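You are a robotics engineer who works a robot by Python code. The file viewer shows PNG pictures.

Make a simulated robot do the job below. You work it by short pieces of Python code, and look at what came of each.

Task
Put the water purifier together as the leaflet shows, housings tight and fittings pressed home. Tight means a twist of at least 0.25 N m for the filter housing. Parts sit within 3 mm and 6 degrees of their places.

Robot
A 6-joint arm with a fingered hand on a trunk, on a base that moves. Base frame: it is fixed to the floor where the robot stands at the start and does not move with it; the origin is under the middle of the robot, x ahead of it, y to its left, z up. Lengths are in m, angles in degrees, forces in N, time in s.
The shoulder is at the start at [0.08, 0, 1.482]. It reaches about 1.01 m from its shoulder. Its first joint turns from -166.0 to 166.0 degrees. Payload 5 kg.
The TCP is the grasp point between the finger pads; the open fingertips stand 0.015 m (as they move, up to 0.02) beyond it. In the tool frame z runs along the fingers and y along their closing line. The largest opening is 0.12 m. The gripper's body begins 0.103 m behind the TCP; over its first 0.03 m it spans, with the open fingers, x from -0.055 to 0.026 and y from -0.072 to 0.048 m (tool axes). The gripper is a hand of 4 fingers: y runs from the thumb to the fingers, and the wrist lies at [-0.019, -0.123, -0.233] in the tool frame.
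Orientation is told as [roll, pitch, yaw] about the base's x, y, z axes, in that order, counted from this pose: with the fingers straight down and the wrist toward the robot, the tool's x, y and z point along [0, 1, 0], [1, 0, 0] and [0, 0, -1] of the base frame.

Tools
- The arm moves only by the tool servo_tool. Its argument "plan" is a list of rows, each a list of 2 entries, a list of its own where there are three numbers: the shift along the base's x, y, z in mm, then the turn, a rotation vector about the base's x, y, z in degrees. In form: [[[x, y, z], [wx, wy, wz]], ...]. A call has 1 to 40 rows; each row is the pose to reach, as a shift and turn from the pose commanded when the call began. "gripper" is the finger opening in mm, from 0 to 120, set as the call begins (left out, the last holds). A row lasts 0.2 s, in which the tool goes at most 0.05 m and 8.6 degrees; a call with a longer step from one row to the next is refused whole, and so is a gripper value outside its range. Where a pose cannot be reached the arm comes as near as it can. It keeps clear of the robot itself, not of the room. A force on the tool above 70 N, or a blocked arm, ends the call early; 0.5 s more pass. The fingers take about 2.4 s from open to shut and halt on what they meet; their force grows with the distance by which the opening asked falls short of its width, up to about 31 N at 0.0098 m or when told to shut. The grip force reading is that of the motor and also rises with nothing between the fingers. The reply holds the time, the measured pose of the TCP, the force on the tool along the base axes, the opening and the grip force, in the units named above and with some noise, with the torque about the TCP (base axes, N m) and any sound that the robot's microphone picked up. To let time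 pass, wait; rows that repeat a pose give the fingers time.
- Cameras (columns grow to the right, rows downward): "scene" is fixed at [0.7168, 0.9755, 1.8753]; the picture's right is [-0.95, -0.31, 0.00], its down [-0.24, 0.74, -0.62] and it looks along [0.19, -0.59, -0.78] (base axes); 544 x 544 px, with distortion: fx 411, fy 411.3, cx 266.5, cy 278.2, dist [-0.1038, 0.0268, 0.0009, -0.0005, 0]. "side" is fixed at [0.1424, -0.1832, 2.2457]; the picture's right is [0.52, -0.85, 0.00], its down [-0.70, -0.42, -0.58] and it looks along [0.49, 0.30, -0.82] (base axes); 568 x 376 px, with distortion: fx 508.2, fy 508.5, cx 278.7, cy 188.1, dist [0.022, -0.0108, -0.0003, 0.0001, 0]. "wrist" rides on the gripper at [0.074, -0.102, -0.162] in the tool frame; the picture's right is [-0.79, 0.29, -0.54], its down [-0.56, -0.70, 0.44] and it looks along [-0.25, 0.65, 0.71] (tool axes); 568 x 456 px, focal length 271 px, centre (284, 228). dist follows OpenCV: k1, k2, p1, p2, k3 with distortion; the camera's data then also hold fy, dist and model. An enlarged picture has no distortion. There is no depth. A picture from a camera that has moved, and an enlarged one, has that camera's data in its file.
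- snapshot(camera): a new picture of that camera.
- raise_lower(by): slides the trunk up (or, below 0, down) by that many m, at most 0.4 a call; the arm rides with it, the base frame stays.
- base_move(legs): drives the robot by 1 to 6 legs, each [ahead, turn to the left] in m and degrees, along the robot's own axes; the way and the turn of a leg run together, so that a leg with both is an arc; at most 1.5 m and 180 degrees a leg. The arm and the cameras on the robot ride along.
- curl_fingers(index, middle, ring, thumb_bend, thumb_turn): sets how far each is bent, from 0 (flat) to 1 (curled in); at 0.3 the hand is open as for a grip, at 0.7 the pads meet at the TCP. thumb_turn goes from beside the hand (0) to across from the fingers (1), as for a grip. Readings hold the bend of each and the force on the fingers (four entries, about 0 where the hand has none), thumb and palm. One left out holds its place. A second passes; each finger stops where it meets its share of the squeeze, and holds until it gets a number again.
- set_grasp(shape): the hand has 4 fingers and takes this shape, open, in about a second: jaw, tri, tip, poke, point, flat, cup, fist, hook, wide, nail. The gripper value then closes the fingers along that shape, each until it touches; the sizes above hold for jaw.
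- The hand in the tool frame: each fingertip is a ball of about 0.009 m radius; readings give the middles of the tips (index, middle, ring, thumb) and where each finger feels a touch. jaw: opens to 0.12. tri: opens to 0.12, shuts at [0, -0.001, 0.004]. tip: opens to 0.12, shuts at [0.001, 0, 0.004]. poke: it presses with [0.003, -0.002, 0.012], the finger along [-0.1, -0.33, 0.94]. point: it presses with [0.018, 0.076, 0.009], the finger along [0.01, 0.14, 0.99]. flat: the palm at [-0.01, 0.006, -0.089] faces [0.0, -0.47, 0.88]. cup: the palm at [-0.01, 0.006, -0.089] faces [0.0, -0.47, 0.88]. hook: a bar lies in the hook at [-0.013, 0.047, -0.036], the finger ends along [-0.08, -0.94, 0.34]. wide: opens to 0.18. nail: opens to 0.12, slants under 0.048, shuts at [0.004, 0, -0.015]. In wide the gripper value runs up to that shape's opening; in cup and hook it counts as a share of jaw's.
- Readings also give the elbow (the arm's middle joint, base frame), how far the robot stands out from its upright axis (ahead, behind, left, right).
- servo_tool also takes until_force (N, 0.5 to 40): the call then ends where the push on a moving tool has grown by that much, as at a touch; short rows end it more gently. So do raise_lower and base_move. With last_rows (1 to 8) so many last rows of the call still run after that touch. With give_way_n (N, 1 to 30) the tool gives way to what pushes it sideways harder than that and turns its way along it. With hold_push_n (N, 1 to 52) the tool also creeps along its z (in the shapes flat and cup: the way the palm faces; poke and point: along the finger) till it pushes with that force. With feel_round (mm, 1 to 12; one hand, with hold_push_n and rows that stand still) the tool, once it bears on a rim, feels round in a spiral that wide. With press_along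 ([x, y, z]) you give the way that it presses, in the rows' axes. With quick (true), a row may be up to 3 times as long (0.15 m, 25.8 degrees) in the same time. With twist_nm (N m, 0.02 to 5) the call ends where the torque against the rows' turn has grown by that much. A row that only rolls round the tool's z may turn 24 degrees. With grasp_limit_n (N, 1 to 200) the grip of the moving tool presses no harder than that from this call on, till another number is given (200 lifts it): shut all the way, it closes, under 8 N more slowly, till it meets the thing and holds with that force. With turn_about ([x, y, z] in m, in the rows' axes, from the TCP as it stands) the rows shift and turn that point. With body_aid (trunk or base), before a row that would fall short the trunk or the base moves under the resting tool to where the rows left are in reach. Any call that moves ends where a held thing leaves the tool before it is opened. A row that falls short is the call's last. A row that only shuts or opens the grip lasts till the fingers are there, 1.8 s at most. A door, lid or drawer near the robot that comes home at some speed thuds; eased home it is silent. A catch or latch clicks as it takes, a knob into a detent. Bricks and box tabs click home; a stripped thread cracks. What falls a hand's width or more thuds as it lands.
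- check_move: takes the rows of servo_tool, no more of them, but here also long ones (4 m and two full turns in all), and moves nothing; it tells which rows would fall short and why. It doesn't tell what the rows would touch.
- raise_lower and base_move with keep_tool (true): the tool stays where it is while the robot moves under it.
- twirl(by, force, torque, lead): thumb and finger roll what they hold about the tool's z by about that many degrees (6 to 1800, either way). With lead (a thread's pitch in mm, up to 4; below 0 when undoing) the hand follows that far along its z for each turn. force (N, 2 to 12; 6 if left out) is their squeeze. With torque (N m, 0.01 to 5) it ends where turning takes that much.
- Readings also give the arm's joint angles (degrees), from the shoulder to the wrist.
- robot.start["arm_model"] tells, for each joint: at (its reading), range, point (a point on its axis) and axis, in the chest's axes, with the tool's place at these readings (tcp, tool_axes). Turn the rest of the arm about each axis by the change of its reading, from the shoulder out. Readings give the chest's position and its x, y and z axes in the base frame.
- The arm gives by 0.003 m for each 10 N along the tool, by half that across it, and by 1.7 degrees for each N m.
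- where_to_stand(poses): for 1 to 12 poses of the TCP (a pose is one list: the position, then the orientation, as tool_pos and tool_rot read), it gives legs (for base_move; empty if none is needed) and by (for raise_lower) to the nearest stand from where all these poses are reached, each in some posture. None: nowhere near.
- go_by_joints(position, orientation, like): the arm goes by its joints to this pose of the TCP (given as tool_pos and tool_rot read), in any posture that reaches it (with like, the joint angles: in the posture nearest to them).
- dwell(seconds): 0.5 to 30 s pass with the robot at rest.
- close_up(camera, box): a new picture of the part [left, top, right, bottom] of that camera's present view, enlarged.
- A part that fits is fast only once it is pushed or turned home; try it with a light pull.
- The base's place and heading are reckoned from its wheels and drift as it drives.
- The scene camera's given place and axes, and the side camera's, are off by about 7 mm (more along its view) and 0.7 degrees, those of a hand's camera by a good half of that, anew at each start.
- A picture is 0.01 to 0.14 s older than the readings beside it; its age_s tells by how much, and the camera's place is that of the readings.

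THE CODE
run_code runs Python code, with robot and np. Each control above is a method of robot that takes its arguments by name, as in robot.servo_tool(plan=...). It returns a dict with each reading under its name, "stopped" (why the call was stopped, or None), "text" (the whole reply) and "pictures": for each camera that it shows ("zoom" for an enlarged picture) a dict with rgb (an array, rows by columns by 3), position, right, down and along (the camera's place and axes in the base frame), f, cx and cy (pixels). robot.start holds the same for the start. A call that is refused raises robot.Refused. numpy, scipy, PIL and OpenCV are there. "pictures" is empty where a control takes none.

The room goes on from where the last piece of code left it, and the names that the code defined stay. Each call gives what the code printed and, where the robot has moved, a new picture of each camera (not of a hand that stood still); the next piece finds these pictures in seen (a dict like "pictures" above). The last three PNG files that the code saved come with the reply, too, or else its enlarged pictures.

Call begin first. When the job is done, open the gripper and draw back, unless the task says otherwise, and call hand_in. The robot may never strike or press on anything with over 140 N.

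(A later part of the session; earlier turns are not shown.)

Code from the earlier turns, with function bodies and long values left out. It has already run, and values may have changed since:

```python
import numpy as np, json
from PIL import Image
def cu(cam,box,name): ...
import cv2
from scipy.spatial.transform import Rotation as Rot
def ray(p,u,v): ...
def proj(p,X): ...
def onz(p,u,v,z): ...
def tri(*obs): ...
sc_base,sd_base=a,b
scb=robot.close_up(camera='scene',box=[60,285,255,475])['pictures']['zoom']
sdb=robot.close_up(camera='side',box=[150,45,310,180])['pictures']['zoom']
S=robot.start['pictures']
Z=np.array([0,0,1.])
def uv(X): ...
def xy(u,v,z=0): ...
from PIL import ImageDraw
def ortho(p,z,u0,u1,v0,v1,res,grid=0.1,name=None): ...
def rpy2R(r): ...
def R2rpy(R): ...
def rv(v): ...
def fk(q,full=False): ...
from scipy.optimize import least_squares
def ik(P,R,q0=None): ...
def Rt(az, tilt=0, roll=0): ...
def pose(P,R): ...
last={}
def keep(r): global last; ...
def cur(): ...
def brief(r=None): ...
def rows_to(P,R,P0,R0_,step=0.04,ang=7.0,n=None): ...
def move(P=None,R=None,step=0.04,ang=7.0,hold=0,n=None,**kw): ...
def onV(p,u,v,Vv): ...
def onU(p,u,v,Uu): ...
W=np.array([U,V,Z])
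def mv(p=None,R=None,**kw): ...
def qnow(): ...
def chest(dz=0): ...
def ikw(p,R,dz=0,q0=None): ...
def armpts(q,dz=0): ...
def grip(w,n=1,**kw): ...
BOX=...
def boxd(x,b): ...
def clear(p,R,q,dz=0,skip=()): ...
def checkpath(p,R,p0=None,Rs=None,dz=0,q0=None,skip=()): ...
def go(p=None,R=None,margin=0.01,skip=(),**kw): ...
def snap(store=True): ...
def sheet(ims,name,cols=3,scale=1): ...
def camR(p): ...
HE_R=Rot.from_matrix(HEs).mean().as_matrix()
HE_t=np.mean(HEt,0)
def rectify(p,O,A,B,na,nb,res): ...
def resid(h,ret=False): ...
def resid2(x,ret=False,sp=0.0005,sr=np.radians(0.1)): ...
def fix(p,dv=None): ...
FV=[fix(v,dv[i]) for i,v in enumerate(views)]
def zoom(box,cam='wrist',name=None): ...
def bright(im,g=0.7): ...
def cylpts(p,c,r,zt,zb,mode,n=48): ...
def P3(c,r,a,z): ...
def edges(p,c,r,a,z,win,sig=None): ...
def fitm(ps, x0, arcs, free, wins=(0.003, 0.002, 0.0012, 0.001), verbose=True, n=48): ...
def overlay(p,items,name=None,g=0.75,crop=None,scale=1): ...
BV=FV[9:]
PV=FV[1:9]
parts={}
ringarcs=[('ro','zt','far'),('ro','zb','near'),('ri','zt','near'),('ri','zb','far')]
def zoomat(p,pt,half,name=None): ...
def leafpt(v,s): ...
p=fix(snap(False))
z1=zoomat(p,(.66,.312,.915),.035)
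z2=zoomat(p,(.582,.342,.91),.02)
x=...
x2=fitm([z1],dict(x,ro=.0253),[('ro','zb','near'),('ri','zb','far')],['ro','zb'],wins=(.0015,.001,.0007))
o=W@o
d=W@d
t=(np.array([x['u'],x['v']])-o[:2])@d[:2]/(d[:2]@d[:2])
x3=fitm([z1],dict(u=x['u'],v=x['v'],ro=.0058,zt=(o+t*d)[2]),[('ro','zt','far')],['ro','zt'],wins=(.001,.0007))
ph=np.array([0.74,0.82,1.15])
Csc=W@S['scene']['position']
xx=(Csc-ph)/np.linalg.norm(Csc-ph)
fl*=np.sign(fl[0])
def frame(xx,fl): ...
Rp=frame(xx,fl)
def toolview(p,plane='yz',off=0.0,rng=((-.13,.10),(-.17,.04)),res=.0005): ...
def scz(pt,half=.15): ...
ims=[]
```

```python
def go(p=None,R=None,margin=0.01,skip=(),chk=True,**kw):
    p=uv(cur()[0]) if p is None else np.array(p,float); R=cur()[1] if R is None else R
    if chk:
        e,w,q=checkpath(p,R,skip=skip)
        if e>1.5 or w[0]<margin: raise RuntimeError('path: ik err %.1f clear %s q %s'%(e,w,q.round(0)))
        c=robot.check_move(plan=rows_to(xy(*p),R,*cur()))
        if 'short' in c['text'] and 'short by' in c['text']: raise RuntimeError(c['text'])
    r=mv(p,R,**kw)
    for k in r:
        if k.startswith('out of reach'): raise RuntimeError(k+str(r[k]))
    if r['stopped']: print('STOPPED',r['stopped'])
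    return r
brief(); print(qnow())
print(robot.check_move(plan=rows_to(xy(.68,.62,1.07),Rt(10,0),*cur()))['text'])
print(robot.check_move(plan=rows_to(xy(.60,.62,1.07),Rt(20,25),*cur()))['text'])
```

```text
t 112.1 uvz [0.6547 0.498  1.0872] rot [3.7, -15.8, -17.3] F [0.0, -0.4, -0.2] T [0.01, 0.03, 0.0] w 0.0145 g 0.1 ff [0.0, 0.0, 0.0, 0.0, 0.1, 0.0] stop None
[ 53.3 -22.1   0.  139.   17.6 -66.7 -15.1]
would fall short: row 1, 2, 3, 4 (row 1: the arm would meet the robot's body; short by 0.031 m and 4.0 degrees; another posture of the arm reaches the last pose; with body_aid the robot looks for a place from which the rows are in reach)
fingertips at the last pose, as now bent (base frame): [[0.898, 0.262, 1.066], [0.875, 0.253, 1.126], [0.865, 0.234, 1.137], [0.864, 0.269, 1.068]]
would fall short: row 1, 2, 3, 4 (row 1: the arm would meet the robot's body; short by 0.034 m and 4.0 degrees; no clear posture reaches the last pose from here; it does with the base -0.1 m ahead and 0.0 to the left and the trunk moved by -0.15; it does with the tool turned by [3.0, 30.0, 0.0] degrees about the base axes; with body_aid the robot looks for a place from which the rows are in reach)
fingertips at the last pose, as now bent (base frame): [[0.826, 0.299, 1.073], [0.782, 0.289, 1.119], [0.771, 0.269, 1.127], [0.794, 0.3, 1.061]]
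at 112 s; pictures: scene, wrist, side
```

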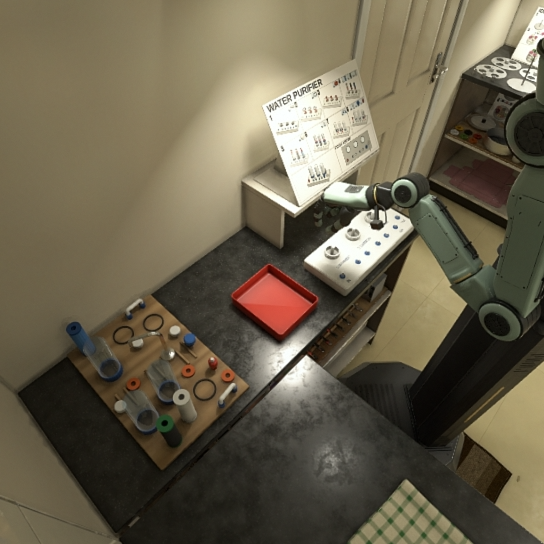

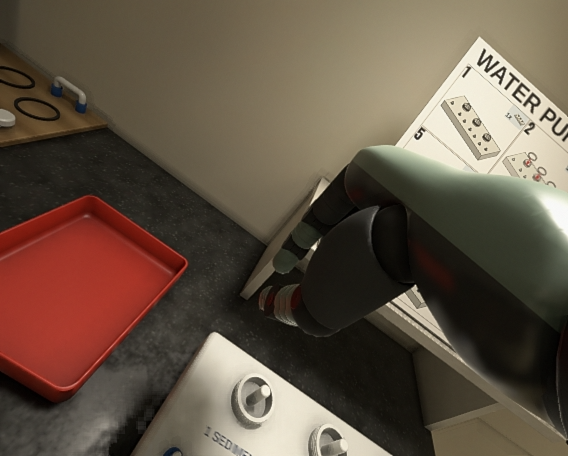

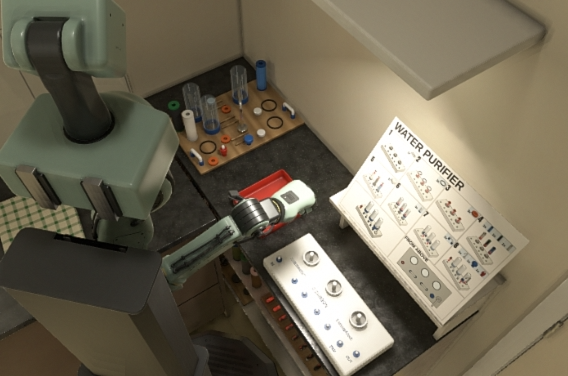

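```python
go((0.665,0.50,1.085),Rt(5,0)); brief(); go((0.70,0.66,1.10),Rt(20,0)); go(ph,Rp); brief()
ims=[]
for sh,w in [('nail',12),('nail',40),('nail',62),('tip',62),('tip',35),('tip',15),('tri',40),('tri',62),('jaw',50)]:
    if last['shape']!=sh: keep(robot.set_grasp(shape=sh))
    grip(w,3); P,R=cur(); print(sh,w,last['width'],last['fingertips'])
    pz=scz(P+R@np.array([0,-.02,-.06])); ims.append((pz,dict(last)))
keepl=last; out=[]
for pz,l in ims:
    last=l; out.append(toolview(pz,rng=((-.10,.10),(-.14,.03)),res=.00045))
last=keepl
sheet(out,'a',3)
```

```text
t 113.2 uvz [0.6643 0.5    1.0869] rot [-0.1, 0.0, -20.6] F [0.1, 0.9, 0.6] T [-0.02, -0.02, -0.01] w 0.0144 g 0.0 ff [0.1, 0.0, 0.0, 0.1, 0.0, 0.1] stop None
t 117.3 uvz [0.7408 0.8199 1.1511] rot [62.9, -32.2, -16.9] F [-0.1, 0.4, 0.7] T [0.0, 0.02, 0.04] w 0.0144 g 0.1 ff [0.0, 0.0, 0.1, 0.0, 0.0, 0.1] stop None
nail 12 0.012 [[0.0047, 0.0151, -0.0151], [-0.012, -0.0043, -0.0543], [-0.0326, -0.0077, -0.0647], [0.0028, -0.0152, -0.0162]]
nail 40 0.0396 [[0.0031, 0.0289, -0.0152], [-0.012, -0.0043, -0.0543], [-0.0326, -0.0077, -0.0647], [0.0033, -0.0298, -0.0173]]
nail 62 0.0622 [[0.0007, 0.0402, -0.0027], [-0.012, -0.0043, -0.0543], [-0.0326, -0.0077, -0.0647], [0.0, -0.0403, -0.004]]
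tip 62 0.062 [[-0.0006, 0.0403, 0.0051], [-0.0114, -0.0047, -0.056], [-0.0326, -0.0077, -0.0647], [0.0004, -0.0411, 0.0023]]
tip 35 0.0347 [[0.0008, 0.026, 0.0049], [-0.0106, -0.0042, -0.0561], [-0.0326, -0.0077, -0.0647], [0.0006, -0.0265, 0.0051]]
tip 15 0.014 [[0.0019, 0.0158, 0.0046], [-0.0118, -0.0033, -0.0544], [-0.0326, -0.0077, -0.0647], [-0.0006, -0.017, 0.0039]]
tri 40 0.0402 [[0.0106, 0.0284, 0.0051], [-0.0122, 0.0291, 0.0041], [-0.0326, -0.0077, -0.0647], [0.0, -0.0294, 0.0028]]
tri 62 0.06 [[0.0111, 0.0401, 0.0053], [-0.0125, 0.0402, 0.0056], [-0.033, -0.0081, -0.0667], [0.0, -0.0412, 0.0031]]
jaw 50 0.0498 [[0.0072, 0.0344, 0.005], [-0.014, 0.0344, 0.0043], [-0.0354, 0.0353, 0.0001], [-0.0003, -0.0357, 0.0051]]
at 139 s; pictures: scene, wrist, side, a.png
```

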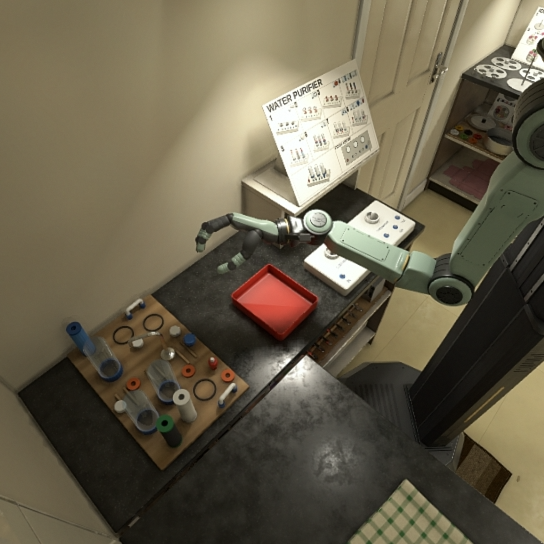

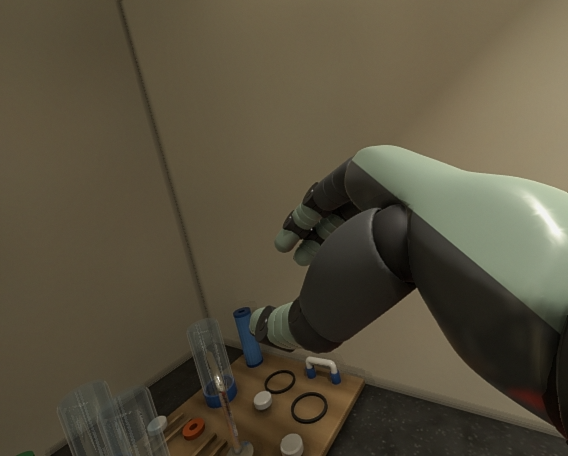

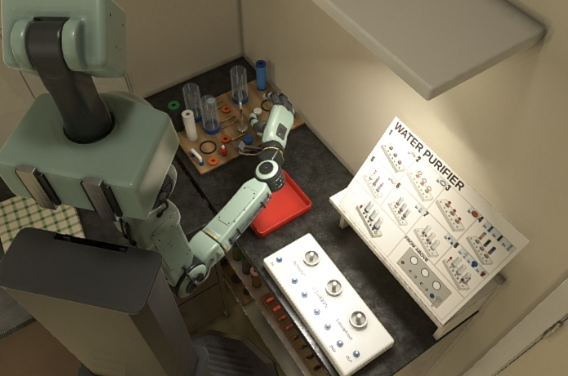

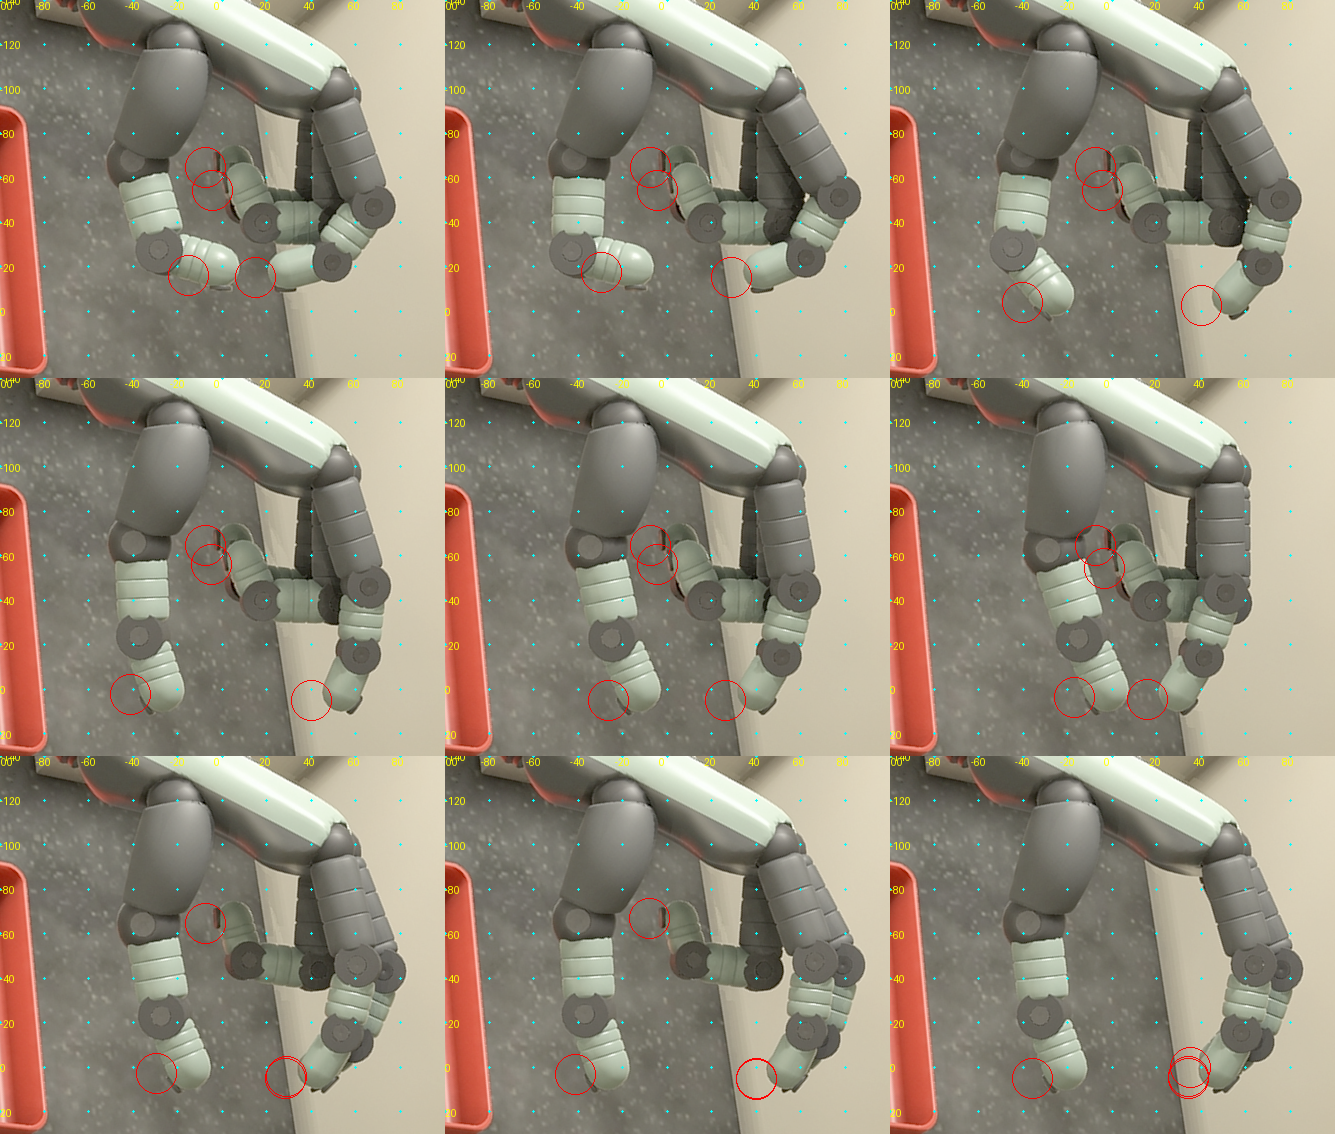

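```python
pv=fix(snap(False)); BV2=BV+[pv]
top=[('ro','zt','far'),('ri','zt','all')]
for n,(u,v) in dict(white=(.594,1.059),green=(.575,1.128),blue=(.932,1.140)).items():
    print(n,end=' '); x=fitm(BV2,dict(u=u,v=v,ro=.019,zb=.869),[('ro','zb','near')],['u','v'],wins=(.005,.003,.002,.001),verbose=False)
    parts[n]=fitm(BV2,dict(x,ri=.007,zt=.99),top+[('ro','zb','near')],['u','v','ro','ri','zt'],wins=(.005,.003,.002,.001))
for n,(u,v) in dict(hA=(.673,1.058),hB=(.652,1.141),hC=(.832,1.131)).items():
    print(n,end=' '); parts[n]=fitm(BV2,dict(u=u,v=v,ro=.03,zb=.869,zc=.885),[('ro','zb','near')],['u','v','ro'],wins=(.004,.003,.002,.001))
print('tap',end=' '); parts['tap']=fitm(BV2,dict(u=.753,v=.930,ro=.016,zt=.898),[('ro','zt','far')],['u','v','ro','zt'],wins=(.005,.003,.002,.001))
print('faucet',end=' '); parts['fau']=fitm(BV2,dict(u=.763,v=.995,ro=.018,zt=.883,zb=.869),[('ro','zt','far'),('ro','zb','near')],['u','v','ro','zt'],wins=(.005,.003,.002,.001))
print('inlet',end=' '); parts['inl']=fitm(BV2,dict(u=.649,v=.933,ro=.011,zt=.9,zb=.869,rb=.007),[('ro','zt','far'),('rb','zb','near')],['u','v','ro','zt','rb'],wins=(.005,.003,.002,.001))
its=[]
for n in ('white','green','blue'): x=parts[n]; its+=[(x['u'],x['v'],x['zt'],x['ro']),(x['u'],x['v'],.869,x['ro'])]
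for n in ('hA','hB','hC'): x=parts[n]; its+=[(x['u'],x['v'],.869,x['ro']),(x['u'],x['v'],1.02,.028)]
for n in ('tap','fau','inl'): x=parts[n]; its+=[(x['u'],x['v'],x['zt'],x['ro'])]
overlay(FV[15],its,'a',crop=(0,0,330,280),scale=3); overlay(FV[12],its,'b',crop=(0,0,330,300),scale=3);
```

```text
white {'u': 0.5945, 'v': 1.0628, 'ro': 0.0197, 'zb': 0.869, 'err': 0.4548, 'n': 327.0, 'ri': 0.0065, 'zt': 0.9875}
green {'u': 0.5738, 'v': 1.1257, 'ro': 0.0191, 'zb': 0.869, 'err': 0.3306, 'n': 169.0, 'ri': 0.0063, 'zt': 0.988}
blue {'u': 0.934, 'v': 1.1441, 'ro': 0.019, 'zb': 0.869, 'err': 0.4131, 'n': 586.0, 'ri': 0.0061, 'zt': 0.988}
hA {'u': 0.6725, 'v': 1.0599, 'ro': 0.0291, 'zb': 0.869, 'zc': 0.885, 'err': 0.3076, 'n': 121.0}
hB {'u': 0.6518, 'v': 1.1447, 'ro': 0.0307, 'zb': 0.869, 'zc': 0.885, 'err': 0.2876, 'n': 66.0}
hC {'u': 0.8331, 'v': 1.1331, 'ro': 0.0289, 'zb': 0.869, 'zc': 0.885, 'err': 0.4341, 'n': 152.0}
tap {'u': 0.7484, 'v': 0.9288, 'ro': 0.0161, 'zt': 0.8984, 'err': 0.2242, 'n': 166.0}
faucet {'u': 0.7619, 'v': 0.9961, 'ro': 0.0191, 'zt': 0.8827, 'zb': 0.869, 'err': 0.3271, 'n': 272.0}
inlet {'u': 0.6501, 'v': 0.931, 'ro': 0.0118, 'zt': 0.9022, 'zb': 0.869, 'rb': 0.0081, 'err': 0.1703, 'n': 194.0}
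at 140 s; pictures: scene, wrist, side, a.png, b.png
```

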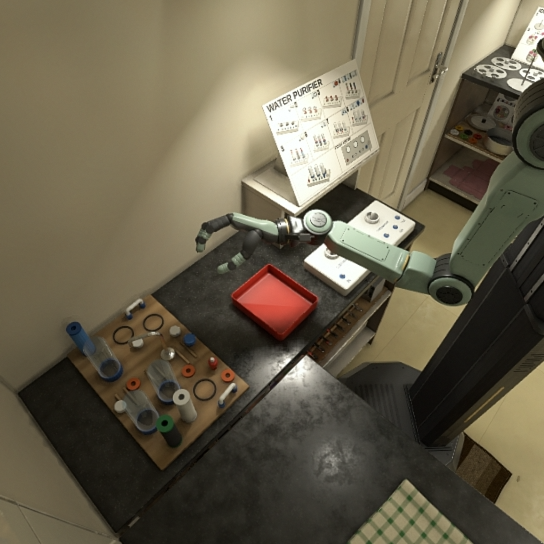

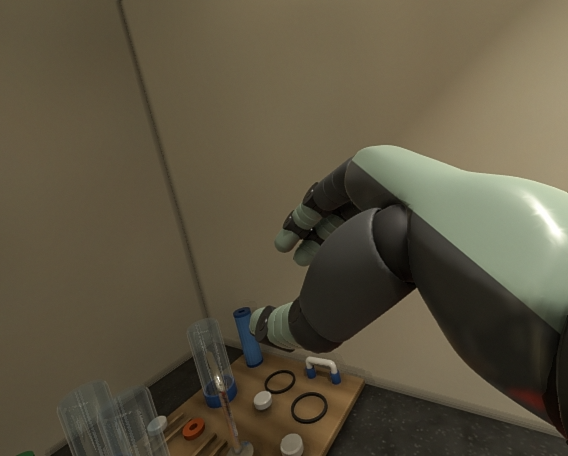

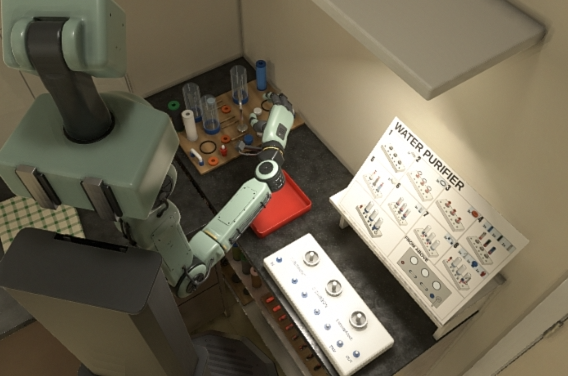

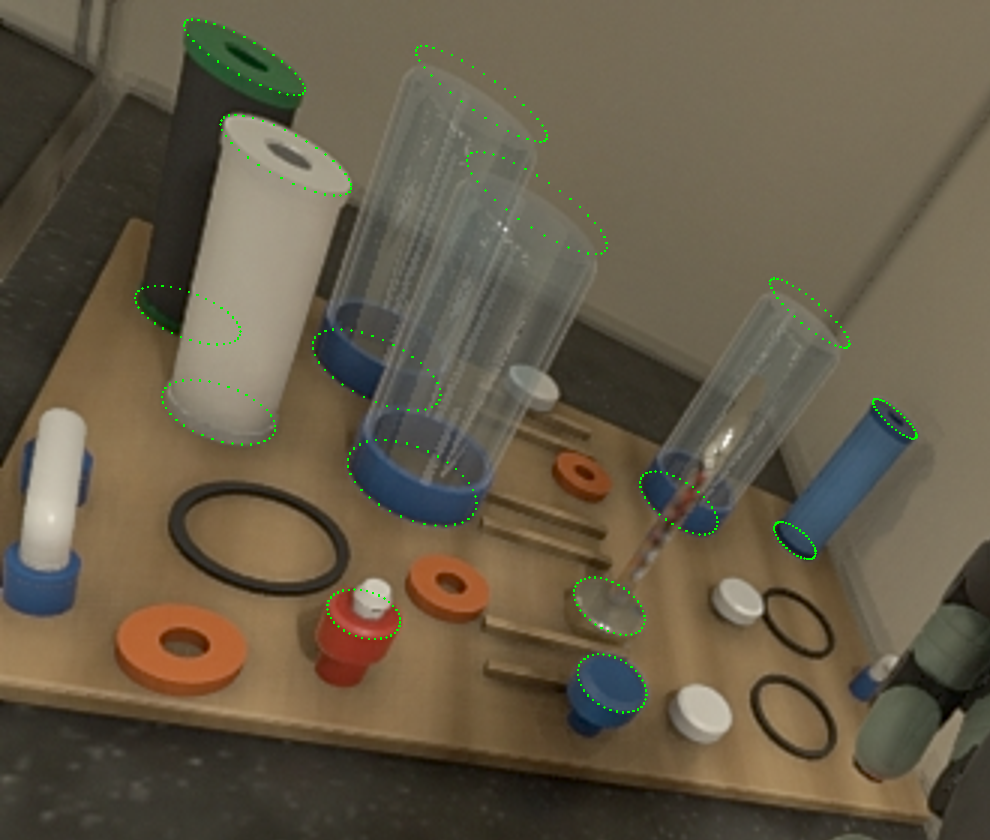

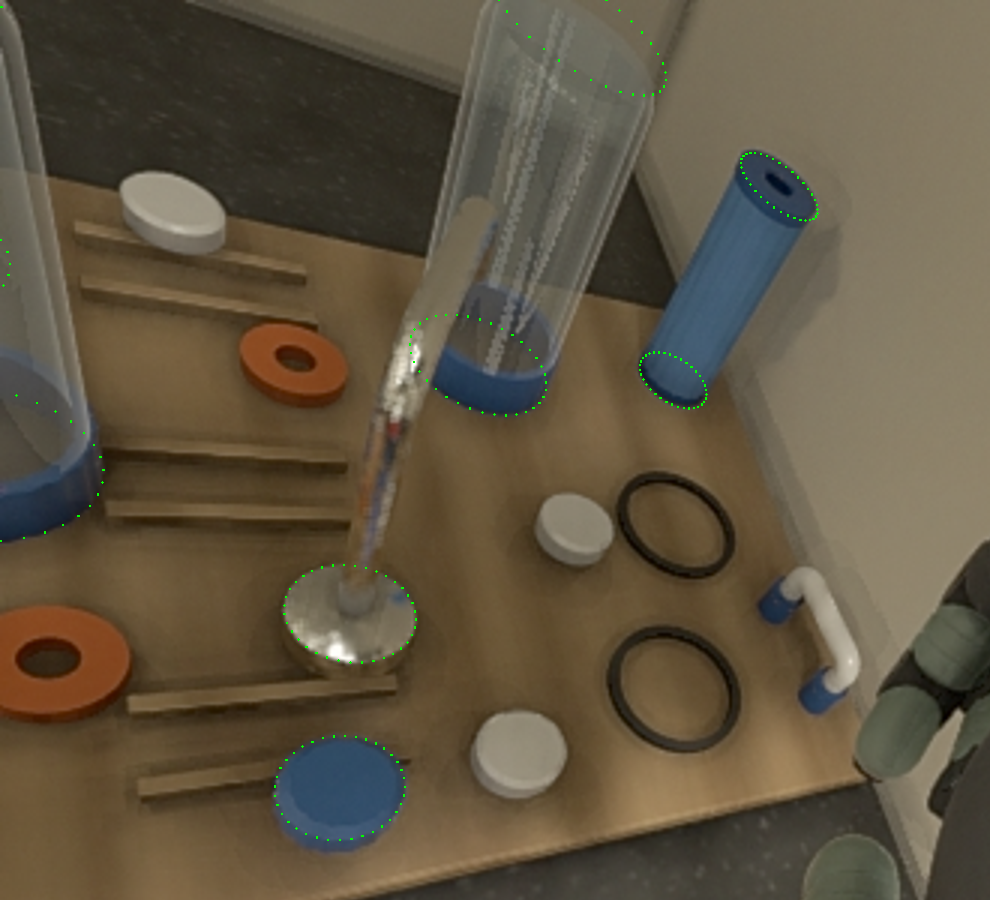

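```python
def pp(n,z=None): x=parts[n]; return xy(x['u'],x['v'],x['zt'] if z is None else z)
K=[('s1',.9405,(147,280),(237,73)),('s2',.9405,(241,199),(294,146)),('s3',.9405,(329,125),(357,224)),('pin',.9165,(190,403),(156,83)),('j1',.9165,(261,338),(194,135)),('j2',.9165,(302,299),(219,170)),('j3',.9165,(351,255),(250,213)),('j4',.9165,(390,219),(277,250)),('ptap',.9165,(431,181),(308,293)),('pout',.9165,(441,139),(349,318))]
K2=[('blue',.988,(50,125),(370,50)),('green',.988,(299,380),(127,166)),('white',.988,(346,307),(166,191)),('gasC',.877,(215,273),(273,178)),('gasB',.877,(365,236),(271,261)),('gasA',.877,(471,248),(237,323)),('ringC',.871,(189,142),(392,168)),('ringB',.871,(271,108),(409,216)),('ringA',.871,(408,288),(222,285)),('capA',.887,(329,128),(370,243)),('capB',.887,(228,162),(360,183)),('tap',.8984,(369,150),(335,260))]
FC={}
def fixc(p,h):
    R=Rot.from_rotvec(h[:3]).as_matrix()@camR(p); q=dict(p); q.update(position=p['position']+h[3:],right=R[:,0],down=R[:,1],along=R[:,2],fixed=True); return q
for cam,k,pa,pb_ in [('scene',2,sc_base,scb),('side',3,sd_base,sdb)]:
    def f(h): return np.concatenate([proj(fixc(pa,h),pp(t[0],t[1]))[0]-t[k] for t in K]+[proj(fixc(pb_,h),pp(t[0],t[1]))[0]-t[k] for t in K2]+[h[3:]/.02])
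    s=least_squares(f,np.zeros(6),x_scale='jac',loss='soft_l1'); FC[cam]=s.x; print(cam,np.degrees(s.x[:3]),s.x[3:],np.abs(s.fun).mean())
def zoom(box,cam='wrist',name=None):
    p=robot.close_up(camera=cam,box=[int(round(b)) for b in box])['pictures']['zoom']
    p=fix(p) if cam=='wrist' else fixc(p,FC[cam])
    if name: Image.fromarray(p['rgb']).save(name+'.png')
    return p
SF={c:fixc(S[c],FC[c]) for c in FC}
def fz(cam,pt,half,name=None):
    p=SF[cam]; X=xy(*pt); q=proj(p,X)[0]; h=half*p['f']/((X-p['position'])@p['along']); H_,W_=p['rgb'].shape[:2]; w=h*W_/H_
    return zoom([q[0]-w,q[1]-h,q[0]+w,q[1]+h],cam,name)
A_=fixc(scb,FC['scene']); B_=fixc(sdb,FC['side'])
f1=fz('scene',(.80,1.02,.94),.12); f2=fz('side',(.80,1.02,.94),.12)
f3=zoomat(pv,(.92,.98,.885),.06)
sheet([bright(f['rgb']) for f in (f1,f2,f3)],'a',3)
```

```text
scene [0.2619 0.0228 0.6214] [-0.0174  0.0029 -0.0054] 0.6334032722869991
side [-0.2019 -0.1238  0.3588] [-0.0042 -0.0009 -0.0014] 0.411699867912268
at 140 s; pictures: a.png
```

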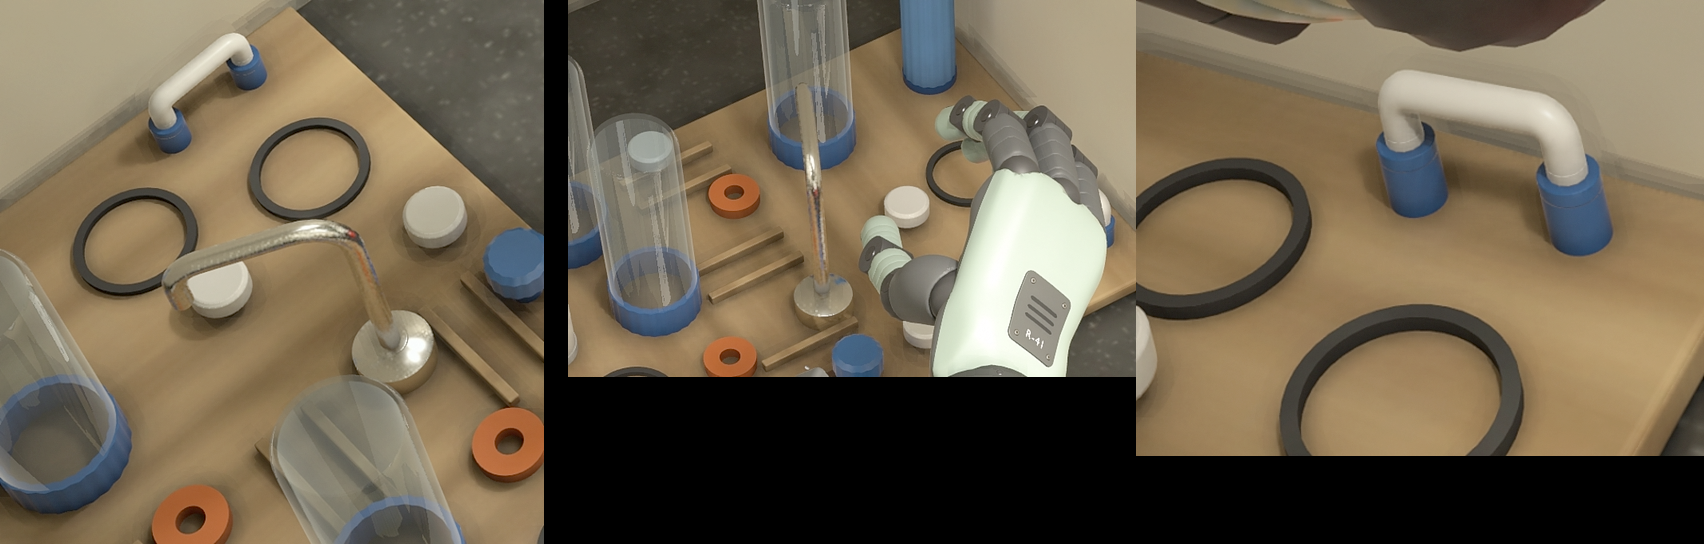

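```python
X,e=tri((f1,178,278),(f2,803-568,92)); print('spout bend',uv(X),e)
fb=np.array([parts['fau']['u'],parts['fau']['v']]); fd=uv(X)[:2]-fb; print(np.degrees(np.arctan2(fd[1],fd[0])),np.linalg.norm(fd)); fd/=np.linalg.norm(fd)
def onplane(p,u,v,o2,d2):
    o,d=ray(p,u,v); o=W@o; d=W@d; n=np.array([-d2[1],d2[0]]); t=((o2-o[:2])@n)/(d[:2]@n); X=o+t*d; return np.array([(X[:2]-o2)@d2,X[2]])
print([onplane(f1,u,v,fb,fd) for u,v in [(390,340),(358,255),(345,236),(320,229),(290,236),(190,270),(177,283),(184,303)]])
for n,(u,v) in dict(jB1=(.946,.949),jB2=(.942,.999)).items():
    print(n,end=' '); parts[n]=fitm([f1,f3]+[FV[i] for i in (12,13,14)],dict(u=u,v=v,ro=.008,zb=.869,zt=.885),[('ro','zb','near'),('ro','zt','near')],['u','v','ro','zt'],wins=(.003,.002,.001,.001))
fa=fz('scene',(.58,.97,.89),.06); fb_=fz('side',(.58,.97,.89),.06)
for n,(u,v) in dict(jA1=(.565,.936),jA2=(.558,.986)).items():
    print(n,end=' '); parts[n]=fitm([fa,fb_]+[FV[i] for i in (9,10,11,15)],dict(u=u,v=v,ro=.008,zb=.869,zt=.885),[('ro','zb','near'),('ro','zt','near')],['u','v','ro','zt'],wins=(.003,.002,.001,.001))
X,e=tri((f1,199,70),(f3,1476-1136,98)); print('jumper bar',uv(X),e)
print('board edge at wall',[uv(onz(f1,u,v,.869)) for u,v in [(296,10),(0,203)]],uv(onz(f3,1690-1136,176,.869)))
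its=[(parts[n]['u'],parts[n]['v'],z,parts[n]['ro']) for n in ('jA1','jA2','jB1','jB2') for z in (.869,parts[n]['zt'])]
sheet([overlay(f,its) for f in (fa,fb_,f3)],'a',3)
```

```text
spout bend [0.7925 1.0618 0.9933] [0.1, 0.1]
65.02349312409392 0.0725219535141568
[array([0.0004, 0.8891]), array([-0.0005,  0.9678]), array([0.0017, 0.9856]), array([0.0103, 0.9967]), array([0.023 , 0.9984]), array([0.0665, 0.9962]), array([0.0738, 0.9896]), array([0.0752, 0.9729])]
jB1 {'u': 0.9486, 'v': 0.9505, 'ro': 0.0082, 'zb': 0.869, 'zt': 0.8801, 'err': 0.3307, 'n': 164.0}
jB2 {'u': 0.9436, 'v': 1.0, 'ro': 0.0079, 'zb': 0.869, 'zt': 0.8857, 'err': 0.1948, 'n': 140.0}
jA1 {'u': 0.5648, 'v': 0.9373, 'ro': 0.0085, 'zb': 0.869, 'zt': 0.8862, 'err': 0.2505, 'n': 206.0}
jA2 {'u': 0.5571, 'v': 0.9871, 'ro': 0.0083, 'zb': 0.869, 'zt': 0.8861, 'err': 0.3552, 'n': 152.0}
jumper bar [0.9451 0.9736 0.9065] [1.1, 1.1]
board edge at wall [array([0.968 , 0.9073, 0.869 ]), array([0.9759, 1.0822, 0.869 ])] [0.9818 0.9349 0.869 ]
at 140 s; pictures: a.png
```

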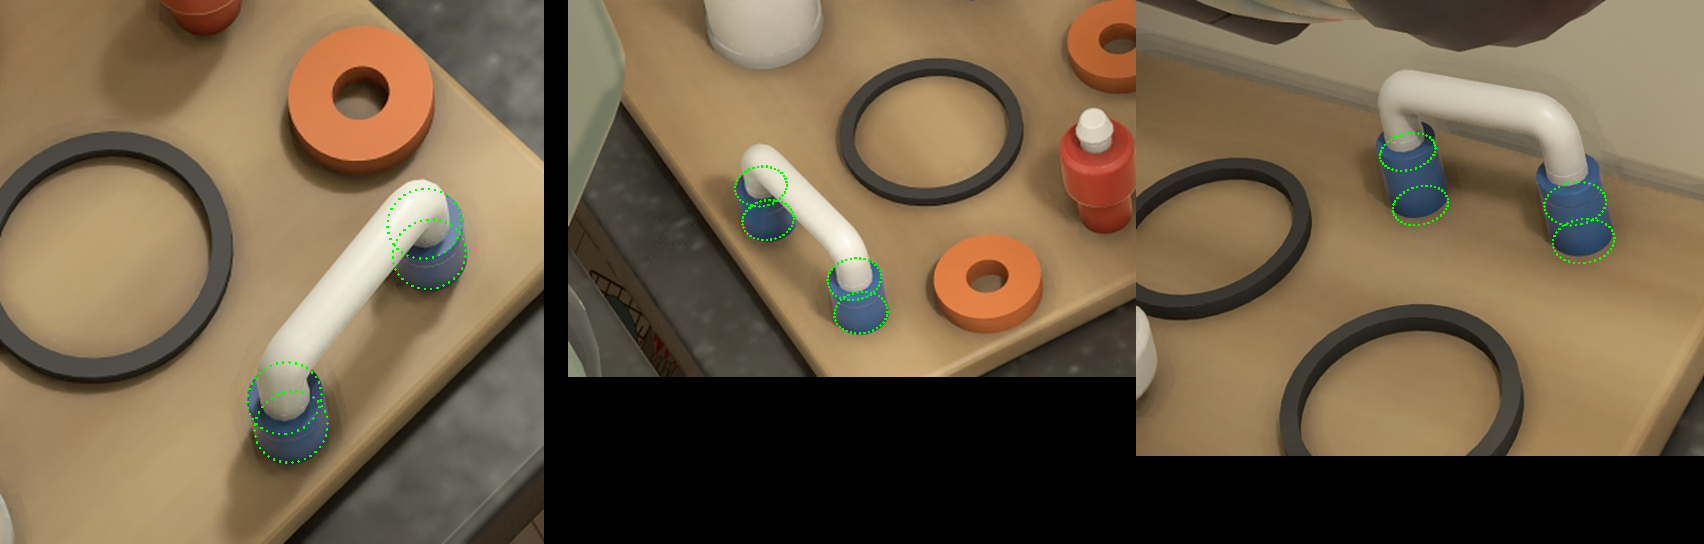

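```python
ZB=.869; ZP=.903
OB={}   # name -> list of ('c',u,v,r,z0,z1) or ('s',a,b,r)
def cyl(u,v,r,z0,z1): return ('c',u,v,r,z0,z1)
def seg(a,b,r): return ('s',np.array(a,float),np.array(b,float),r)
def ringob(u,v,z): 
    a=np.arange(13)*np.pi/6; q=np.c_[u+.0275*np.cos(a),v+.0275*np.sin(a),np.full(13,z+.002)]; return [seg(q[i],q[i+1],.003) for i in range(12)]
for n in ('ringA','ringB','ringC'): OB[n]=ringob(parts[n]['u'],parts[n]['v'],ZB)
for n in ('gasA','gasB','gasC'): OB[n]=[cyl(parts[n]['u'],parts[n]['v'],.017,ZB,.878)]
for n in ('capA','capB','capC'): OB[n]=[cyl(parts[n]['u'],parts[n]['v'],.015,ZB,.888)]
for n in ('white','green','blue'): OB[n]=[cyl(parts[n]['u'],parts[n]['v'],.0195,ZB,.989)]
for n in ('hA','hB','hC'): OB[n]=[cyl(parts[n]['u'],parts[n]['v'],.029,ZB,1.013)]
OB['tap']=[cyl(.7484,.9288,.0165,ZB,.90)]; OB['inl']=[cyl(.6501,.931,.012,ZB,.903),cyl(.6501,.931,.006,ZB,.917)]
f0=np.r_[fb,0]; fd3=np.r_[fd,0]
OB['fau']=[cyl(*fb,.019,ZB,.886),seg(f0+[0,0,.88],f0+[0,0,.995],.005),seg(f0+[0,0,.997],f0+fd3*.073+[0,0,.997],.005),seg(f0+fd3*.075+[0,0,.997],f0+fd3*.075+[0,0,.972],.005)]
def jumpob(a,b,z): return [cyl(*a,.0085,z,z+.018),cyl(*b,.0085,z,z+.018),seg([*a,z],[*a,z+.036],.005),seg([*b,z],[*b,z+.036],.005),seg([*a,z+.036],[*b,z+.036],.005)]
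OB['jA']=jumpob((.5648,.9373),(.5571,.9871),ZB); OB['jB']=jumpob((.948,.950),(.9436,1.0),ZB)
OB['rails']=[seg([.705,v,.871],[.768,v,.871],.004) for v in (.946,.972,1.041,1.066,1.137,1.162)]
SOCK=[(.6598,.4223),(.6602,.3123),(.6606,.2023)]
PORT={n:(parts[n]['u'],parts[n]['v']) for n in ('pin','j1','j2','j3','j4','ptap','pout')}
for i,s_ in enumerate(SOCK): OB['s%d'%(i+1)]=[cyl(*s_,.026,ZP,.9195),cyl(*s_,.006,ZP,.941)]
for n,s_ in PORT.items(): OB[n]=[cyl(*s_,.004,ZP,.917)]
BOX['wall']=([.970,-1,0],[2,2,3]); BOX['top']=([.51,0,0],[1,1.4,.857]); BOX['top2']=([-1,.72,0],[.52,1.4,.86]); BOX['board']=([.54,.895,0],[.97,1.195,ZB]); BOX['pur']=([.54,.105,0],[.712,.502,ZP]); BOX['tray']=([.57,.58,0],[.79,.755,.89])
def odist(X,o):
    if o[0]=='c':
        dr=np.hypot(X[:,0]-o[1],X[:,1]-o[2])-o[3]; dz=np.maximum(o[4]-X[:,2],X[:,2]-o[5])
        return np.where((dr<0)&(dz<0),np.maximum(dr,dz),np.hypot(np.maximum(dr,0),np.maximum(dz,0)))
    d=o[2]-o[1]; t=np.clip((X-o[1])@d/(d@d),0,1); return np.linalg.norm(X-o[1]-t[:,None]*d,axis=1)-o[3]
FG={'tip':([14,35,62,90],dict(it=[(16,4.6),(26,5),(40,5),(54,5)],idp=[(26.5,-10.5),(36.5,-11.5),(47.5,-12.5),(59,-14)],ip=[(36.5,-41.5),(44.5,-41.5),(51.5,-42.5),(59,-45)],tt=[(-17,4),(-26.5,5),(-41,3),(-55,3)],ti=[(-29.5,-19.5),(-39.5,-19.5),(-51.5,-20.5),(-63,-22)],tm=[(-42.5,-59.5),(-47.5,-60.5),(-50.5,-60.5),(-55,-62)])),
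'nail':([12,40,62,80],dict(it=[(15,-15),(29,-15),(40,-3),(49.5,5)],idp=[(34.5,-18.5),(47.5,-20.5),(53.5,-17.5),(55,-13)],ip=[(53.5,-43.5),(62.5,-47.5),(61.5,-46.5),(56,-44)],tt=[(-15,-16),(-30,-17),(-40,-4),(-51,3)],ti=[(-42.5,-23.5),(-57.5,-23.5),(-59.5,-25.5),(-59,-21)],tm=[(-54.5,-62.5),(-55.5,-64.5),(-52.5,-64.5),(-53,-62)]))}
def handsph(shape,w):
    ws,T=FG['nail' if shape=='nail' else 'tip']; g={k:np.array([np.interp(w,ws,[a[j] for a in v]) for j in (0,1)]) for k,v in T.items()}
    out=[]
    def chain(pts,rs,n=3):
        pts=np.array(pts,float)
        for i in range(len(pts)-1):
            for t in np.arange(n)/n: out.append([*(pts[i]*(1-t)+pts[i+1]*t),rs[i]*(1-t)+rs[i+1]*t])
        out.append([*pts[-1],rs[-1]])
    xi={'tip':1,'nail':3,'tri':11,'jaw':8}[shape]
    chain([(xi,*g['it']),(xi*.6+3,*g['idp']),(xi*.3+7,*g['ip']),(13,37.5,-96.5)],[9,9.5,10.5,11])
    chain([(0,*g['tt']),(0,*g['ti']),(0,*g['tm']),(5,-36,-115)],[10.5,11.5,14,20])
    for x,curl,ext in [(-12,[(-4,-55),(4,-36.5),(36,-35)],shape in('tri','jaw')),(-34,[(-8,-65),(-4,-44),(30,-40)],shape=='jaw')]:
        if ext: chain([(x,*g['it']),(x,*(g['idp']+[8,5])),(x,*(g['ip']+[12,2])),(x,43,-96)],[9,9.5,10.5,11])
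        else: chain([(x,*c) for c in curl]+[(x,38,-96)],[9,9.5,10.5,11])
    for x in (-45,-25,-5,12): chain([(x,30,-102),(x,-15,-128),(x*.7-5,-55,-152)],[15,18,20])
    chain([(-19,-65,-160),(-19,-123,-233)],[38,55]); chain([(74,-102,-162),(20,-85,-190)],[22,12])
    return np.array(out)/1000
def hclear(p,R,shape,w,skip=(),up=0.0,detail=False):
    H=handsph(shape,w); X=np.array(p)+H[:,:3]@(W@R).T; r=H[:,3]
    if up: 
        k=np.linspace(0,up,int(up/.012)+2); X=(X[None]+k[:,None,None]*Z).reshape(-1,3); r=np.tile(r,len(k))
    d={n:min(float(np.min(odist(X,o)-r)) for o in os_) for n,os_ in OB.items() if n not in skip}
    d.update({k:float(np.min(boxd(X,b)-r)) for k,b in BOX.items() if k not in skip})
    s=sorted(d.items(),key=lambda t:t[1]); return [(k,round(v*1000,1)) for k,v in s[:3]] if detail else (round(s[0][1]*1000,1),s[0][0])
for n in ('ringA','ringB','ringC'):
    for sh in ('tip','tri'):
        print(n,sh,[(az,*hclear((parts[n]['u'],parts[n]['v'],ZB+.0145),Rt(az),sh,66,skip=(n,'board'),up=.15)) for az in range(-30,151,15)])
```

```text
ringA tip [(-30, 9.2, 'gasB'), (-15, 2.0, 'gasB'), (0, -7.8, 'jA'), (15, -8.2, 'jA'), (30, -4.9, 'jA'), (45, -4.1, 'hA'), (60, 0.4, 'hA'), (75, -1.3, 'gasA'), (90, -3.6, 'white'), (105, -9.3, 'hA'), (120, -9.4, 'inl'), (135, -2.1, 'hA'), (150, -6.5, 'white')]
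ringA tri [(-30, 1.5, 'inl'), (-15, -0.6, 'gasB'), (0, -7.8, 'jA'), (15, -8.2, 'jA'), (30, -4.9, 'jA'), (45, -6.6, 'hA'), (60, -16.4, 'hA'), (75, -11.6, 'hA'), (90, -5.4, 'white'), (105, -9.7, 'white'), (120, -18.7, 'white'), (135, -7.0, 'white'), (150, -6.5, 'white')]
ringB tip [(-30, 9.9, 'jB'), (-15, 4.1, 'jB'), (0, 2.5, 'jB'), (15, 4.3, 'jB'), (30, 7.0, 'capA'), (45, 12.5, 'top'), (60, 11.4, 'ringC'), (75, 10.3, 'ringC'), (90, 12.4, 'capB'), (105, -14.1, 'wall'), (120, -41.8, 'wall'), (135, -55.0, 'wall'), (150, -55.0, 'wall')]
ringB tri [(-30, 6.2, 'jB'), (-15, 2.4, 'jB'), (0, -5.3, 'jB'), (15, -7.3, 'jB'), (30, -5.8, 'jB'), (45, -0.2, 'jB'), (60, 8.9, 'jB'), (75, 7.0, 'ringC'), (90, 6.3, 'ringC'), (105, -14.1, 'wall'), (120, -41.8, 'wall'), (135, -55.0, 'wall'), (150, -55.0, 'wall')]
ringC tip [(-30, 4.1, 'wall'), (-15, 0.6, 'wall'), (0, -8.4, 'capB'), (15, -10.4, 'capB'), (30, -5.6, 'capB'), (45, -4.3, 'wall'), (60, -5.2, 'wall'), (75, -2.5, 'wall'), (90, -10.2, 'wall'), (105, -41.4, 'wall'), (120, -55.0, 'wall'), (135, -55.0, 'wall'), (150, -55.0, 'wall')]
ringC tri [(-30, -6.5, 'jB'), (-15, -6.0, 'wall'), (0, -10.5, 'wall'), (15, -10.5, 'wall'), (30, -8.7, 'wall'), (45, -4.3, 'wall'), (60, -5.2, 'wall'), (75, -2.5, 'wall'), (90, -10.2, 'wall'), (105, -41.4, 'wall'), (120, -55.0, 'wall'), (135, -55.0, 'wall'), (150, -55.0, 'wall')]
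at 140 s; pictures: none, as the robot has not moved
```

```python
def look(settle=0.6):
    keep(robot.dwell(seconds=max(.5,settle)))
    p=robot.snapshot(camera='wrist')['pictures']['wrist']
    Rt_=camR(p)@HE_R.T; Pt=p['position']-Rt_@HE_t
    p=fix(p); p['P']=W@Pt; p['R']=Rt_; return p
def rel(d,w=(0,0,0),step=0.02,ang=6,hold=0,n=None,**kw):
    d=W.T@np.array(d,float); w=W.T@np.array(w,float)
    if n is None: n=int(max(1,np.ceil(np.linalg.norm(d)/step-1e-6),np.ceil(np.linalg.norm(w)/ang)))
    rows=[[(d*1000*k/n).tolist(),(w*k/n).tolist()] for k in range(1,n+1)]; rows+=[rows[-1]]*hold
    r=keep(robot.servo_tool(plan=rows,**kw))
    for k in r:
        if k.startswith('out of reach'): print(k,r[k])
    return r
def Fuv(r=None): return W@np.array((r or last)['ft_force'])
def trunk(z,keep_tool=True):
    r=keep(robot.raise_lower(by=float(z-last['chest position'][2]),keep_tool=keep_tool))
    if r['stopped']: print(r['stopped'])
def shape(s,w=None):
    if last['shape']!=s: keep(robot.set_grasp(shape=s))
    if w is not None: grip(w,2)
go((0.76,0.76,1.06),Rt(50)); trunk(1.39); shape('tri',67); brief(); print(last['chest position'],qnow())
x=parts['ringB']
go((x['u'],x['v']-.05,1.0),Rt(60)); print(hclear(uv(cur()[0]),Rt(60),'tri',67,detail=True))
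go((x['u'],x['v'],.925),Rt(60),step=.02); p=look(); print(p['P'],last['fingertips'],last['width'])
z=zoomat(p,(x['u'],x['v'],.88),.05)
xr=fitm([z],x,ringarcs,['u','v'],wins=(.002,.001,.001))
overlay(z,[(xr['u'],xr['v'],xr['zt'],xr['ro']),(xr['u'],xr['v'],xr['zt'],xr['ri'])],'a');
```

```text
t 148.2 uvz [0.7591 0.7594 1.0586] rot [0.1, 0.1, 24.1] F [-0.4, -0.5, -0.3] T [-0.01, -0.03, 0.03] w 0.0667 g 0.1 ff [0.0, 0.1, 0.0, 0.1, 0.0, 0.0] stop None
[0.378, 0.273, 1.3943] [  20.9   26.6    0.   115.7   15.8 -107.5  -16. ]
[('wall', 23.1), ('jB', 84.1), ('ringB', 112.3)]
[0.8789 0.9623 0.9245] [[0.0105, 0.0422, 0.0055], [-0.0107, 0.0431, 0.005], [-0.0332, -0.0082, -0.0646], [-0.0005, -0.0444, 0.0041]] 0.0671
{'u': 0.8789, 'v': 0.9601, 'ro': 0.0298, 'ri': 0.0251, 'zt': 0.8714, 'zb': 0.8689, 'err': 0.1788, 'n': 83.0}
at 153 s; pictures: scene, wrist, side, a.png
```

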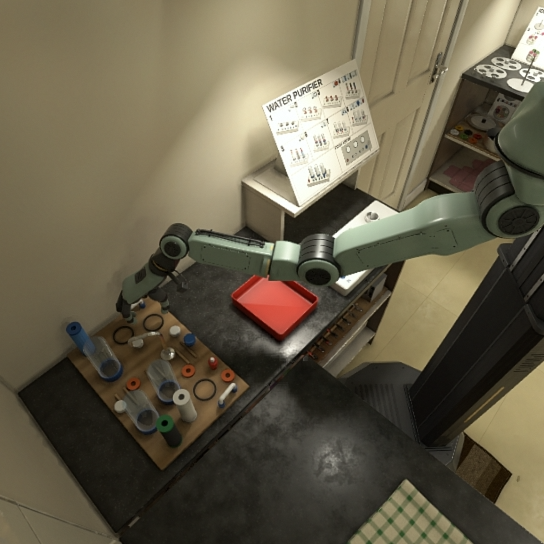

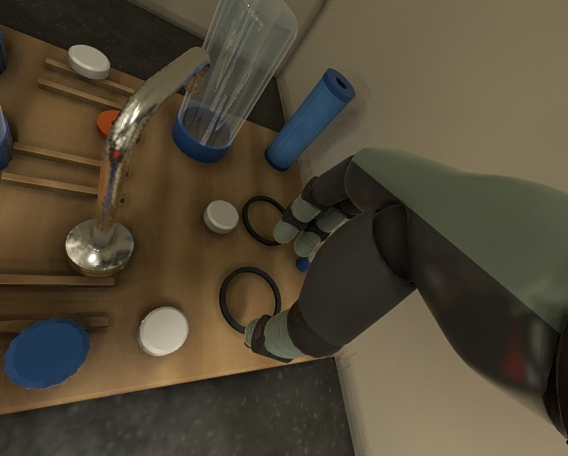

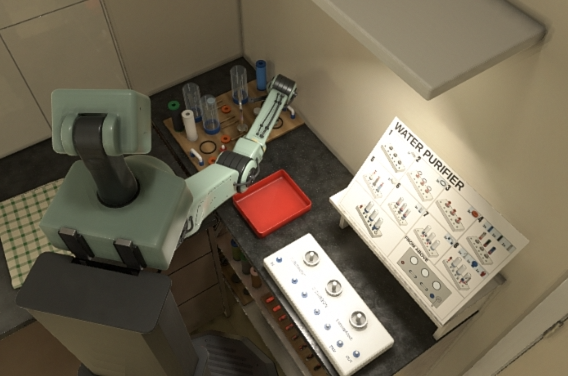

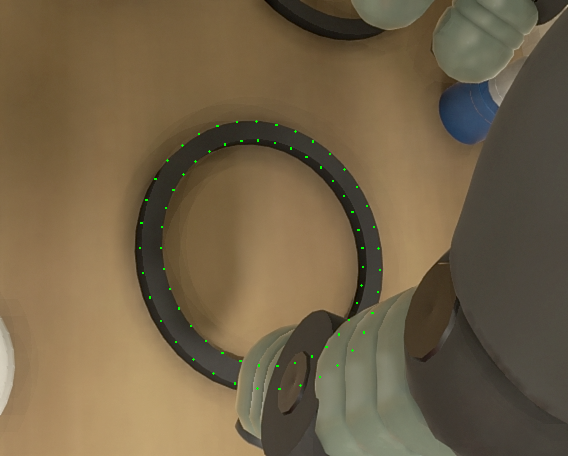

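```python
def here(): return uv(cur()[0])
def touch(d,f=2.5,step=.001,**kw):
    r=rel(d,step=step,until_force=f,**kw); return r
rel([0,-.001,-.034],step=.008); keep(robot.dwell(seconds=.5)); brief()
r=touch([0,0,-.014]); brief(); print(r['text'])
p=look(); brief(); print(p['P'])
z=zoomat(p,(x['u'],x['v'],.88),.05)
xr=fitm([z],x,ringarcs,['u','v'],wins=(.002,.001,.001))
overlay(z,[(xr['u'],xr['v'],xr['zt'],xr['ro']),(xr['u'],xr['v'],xr['zt'],xr['ri'])],'a');
```

```text
t 154.6 uvz [0.8808 0.9632 0.8912] rot [-0.1, -0.1, 34.6] F [0.0, -0.7, -0.6] T [-0.01, 0.0, 0.05] w 0.0671 g 0.0 ff [0.1, 0.0, 0.0, 0.0, 0.0, 0.0] stop None
t 156.4 uvz [0.8807 0.9629 0.8871] rot [-0.2, -0.1, 34.6] F [0.2, 0.5, 0.7] T [0.03, -0.03, 0.03] w 0.0666 g 0.0 ff [0.0, 0.3, 0.0, 0.1, 0.2, 0.0] stop stopped in row 7: the force on the tool changed by as much as was asked; the commanded pose now lies on the row's line, as far along as the tool got
clock: 156.4
tool_pos: [1.2111, 0.4857, 0.8871]
tool_rot: [-0.2, -0.1, 34.6]
ft_force: [0.2, 0.5, 0.7]
torque: [0.03, -0.03, 0.03]
width: 0.0666
grip_force: 0.0
shape: tri
bend: [0.48, 0.48, 0.95, 0.47, 1.0]
finger forces: [0.0, 0.3, 0.0, 0.1, 0.2, 0.0]
fingertips: [[0.0105, 0.0422, 0.0055], [-0.0107, 0.0416, 0.005], [-0.0332, -0.0082, -0.0646], [-0.0001, -0.0433, 0.0042]]
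joint angles: [10.8, 49.2, 0.0, 41.1, 18.2, -57.4, -31.3]
elbow: [0.7841, 0.35, 1.1574]
joints allow a turn about the tool's z of: [70.0, -10.0]
trunk travel left (down, up): [-0.673, 0.167]
robot x, y, heading: [0.3787, 0.2736, 19.6]
stands out: [0.941, 0.296, 0.338, 0.338]
chest position: [0.3779, 0.273, 1.3942]
chest axes: [[0.9433, 0.332, 0.0], [-0.332, 0.9433, 0.0], [0.0, 0.0, 1.0]]
stopped in row 7: the force on the tool changed by as much as was asked; the commanded pose now lies on the row's line, as far along as the tool got
t 157.0 uvz [0.8807 0.9629 0.8871] rot [-0.2, -0.1, 34.6] F [-0.2, 0.5, 0.6] T [-0.03, 0.0, 0.02] w 0.0666 g 0.0 ff [0.0, 0.3, 0.0, 0.0, 0.3, 0.0] stop None
[0.8813 0.9627 0.8876]
{'u': 0.8803, 'v': 0.9618, 'ro': 0.0298, 'ri': 0.0251, 'zt': 0.8714, 'zb': 0.8689, 'err': 0.2306, 'n': 78.0}
at 157 s; pictures: scene, wrist, side, a.png
```

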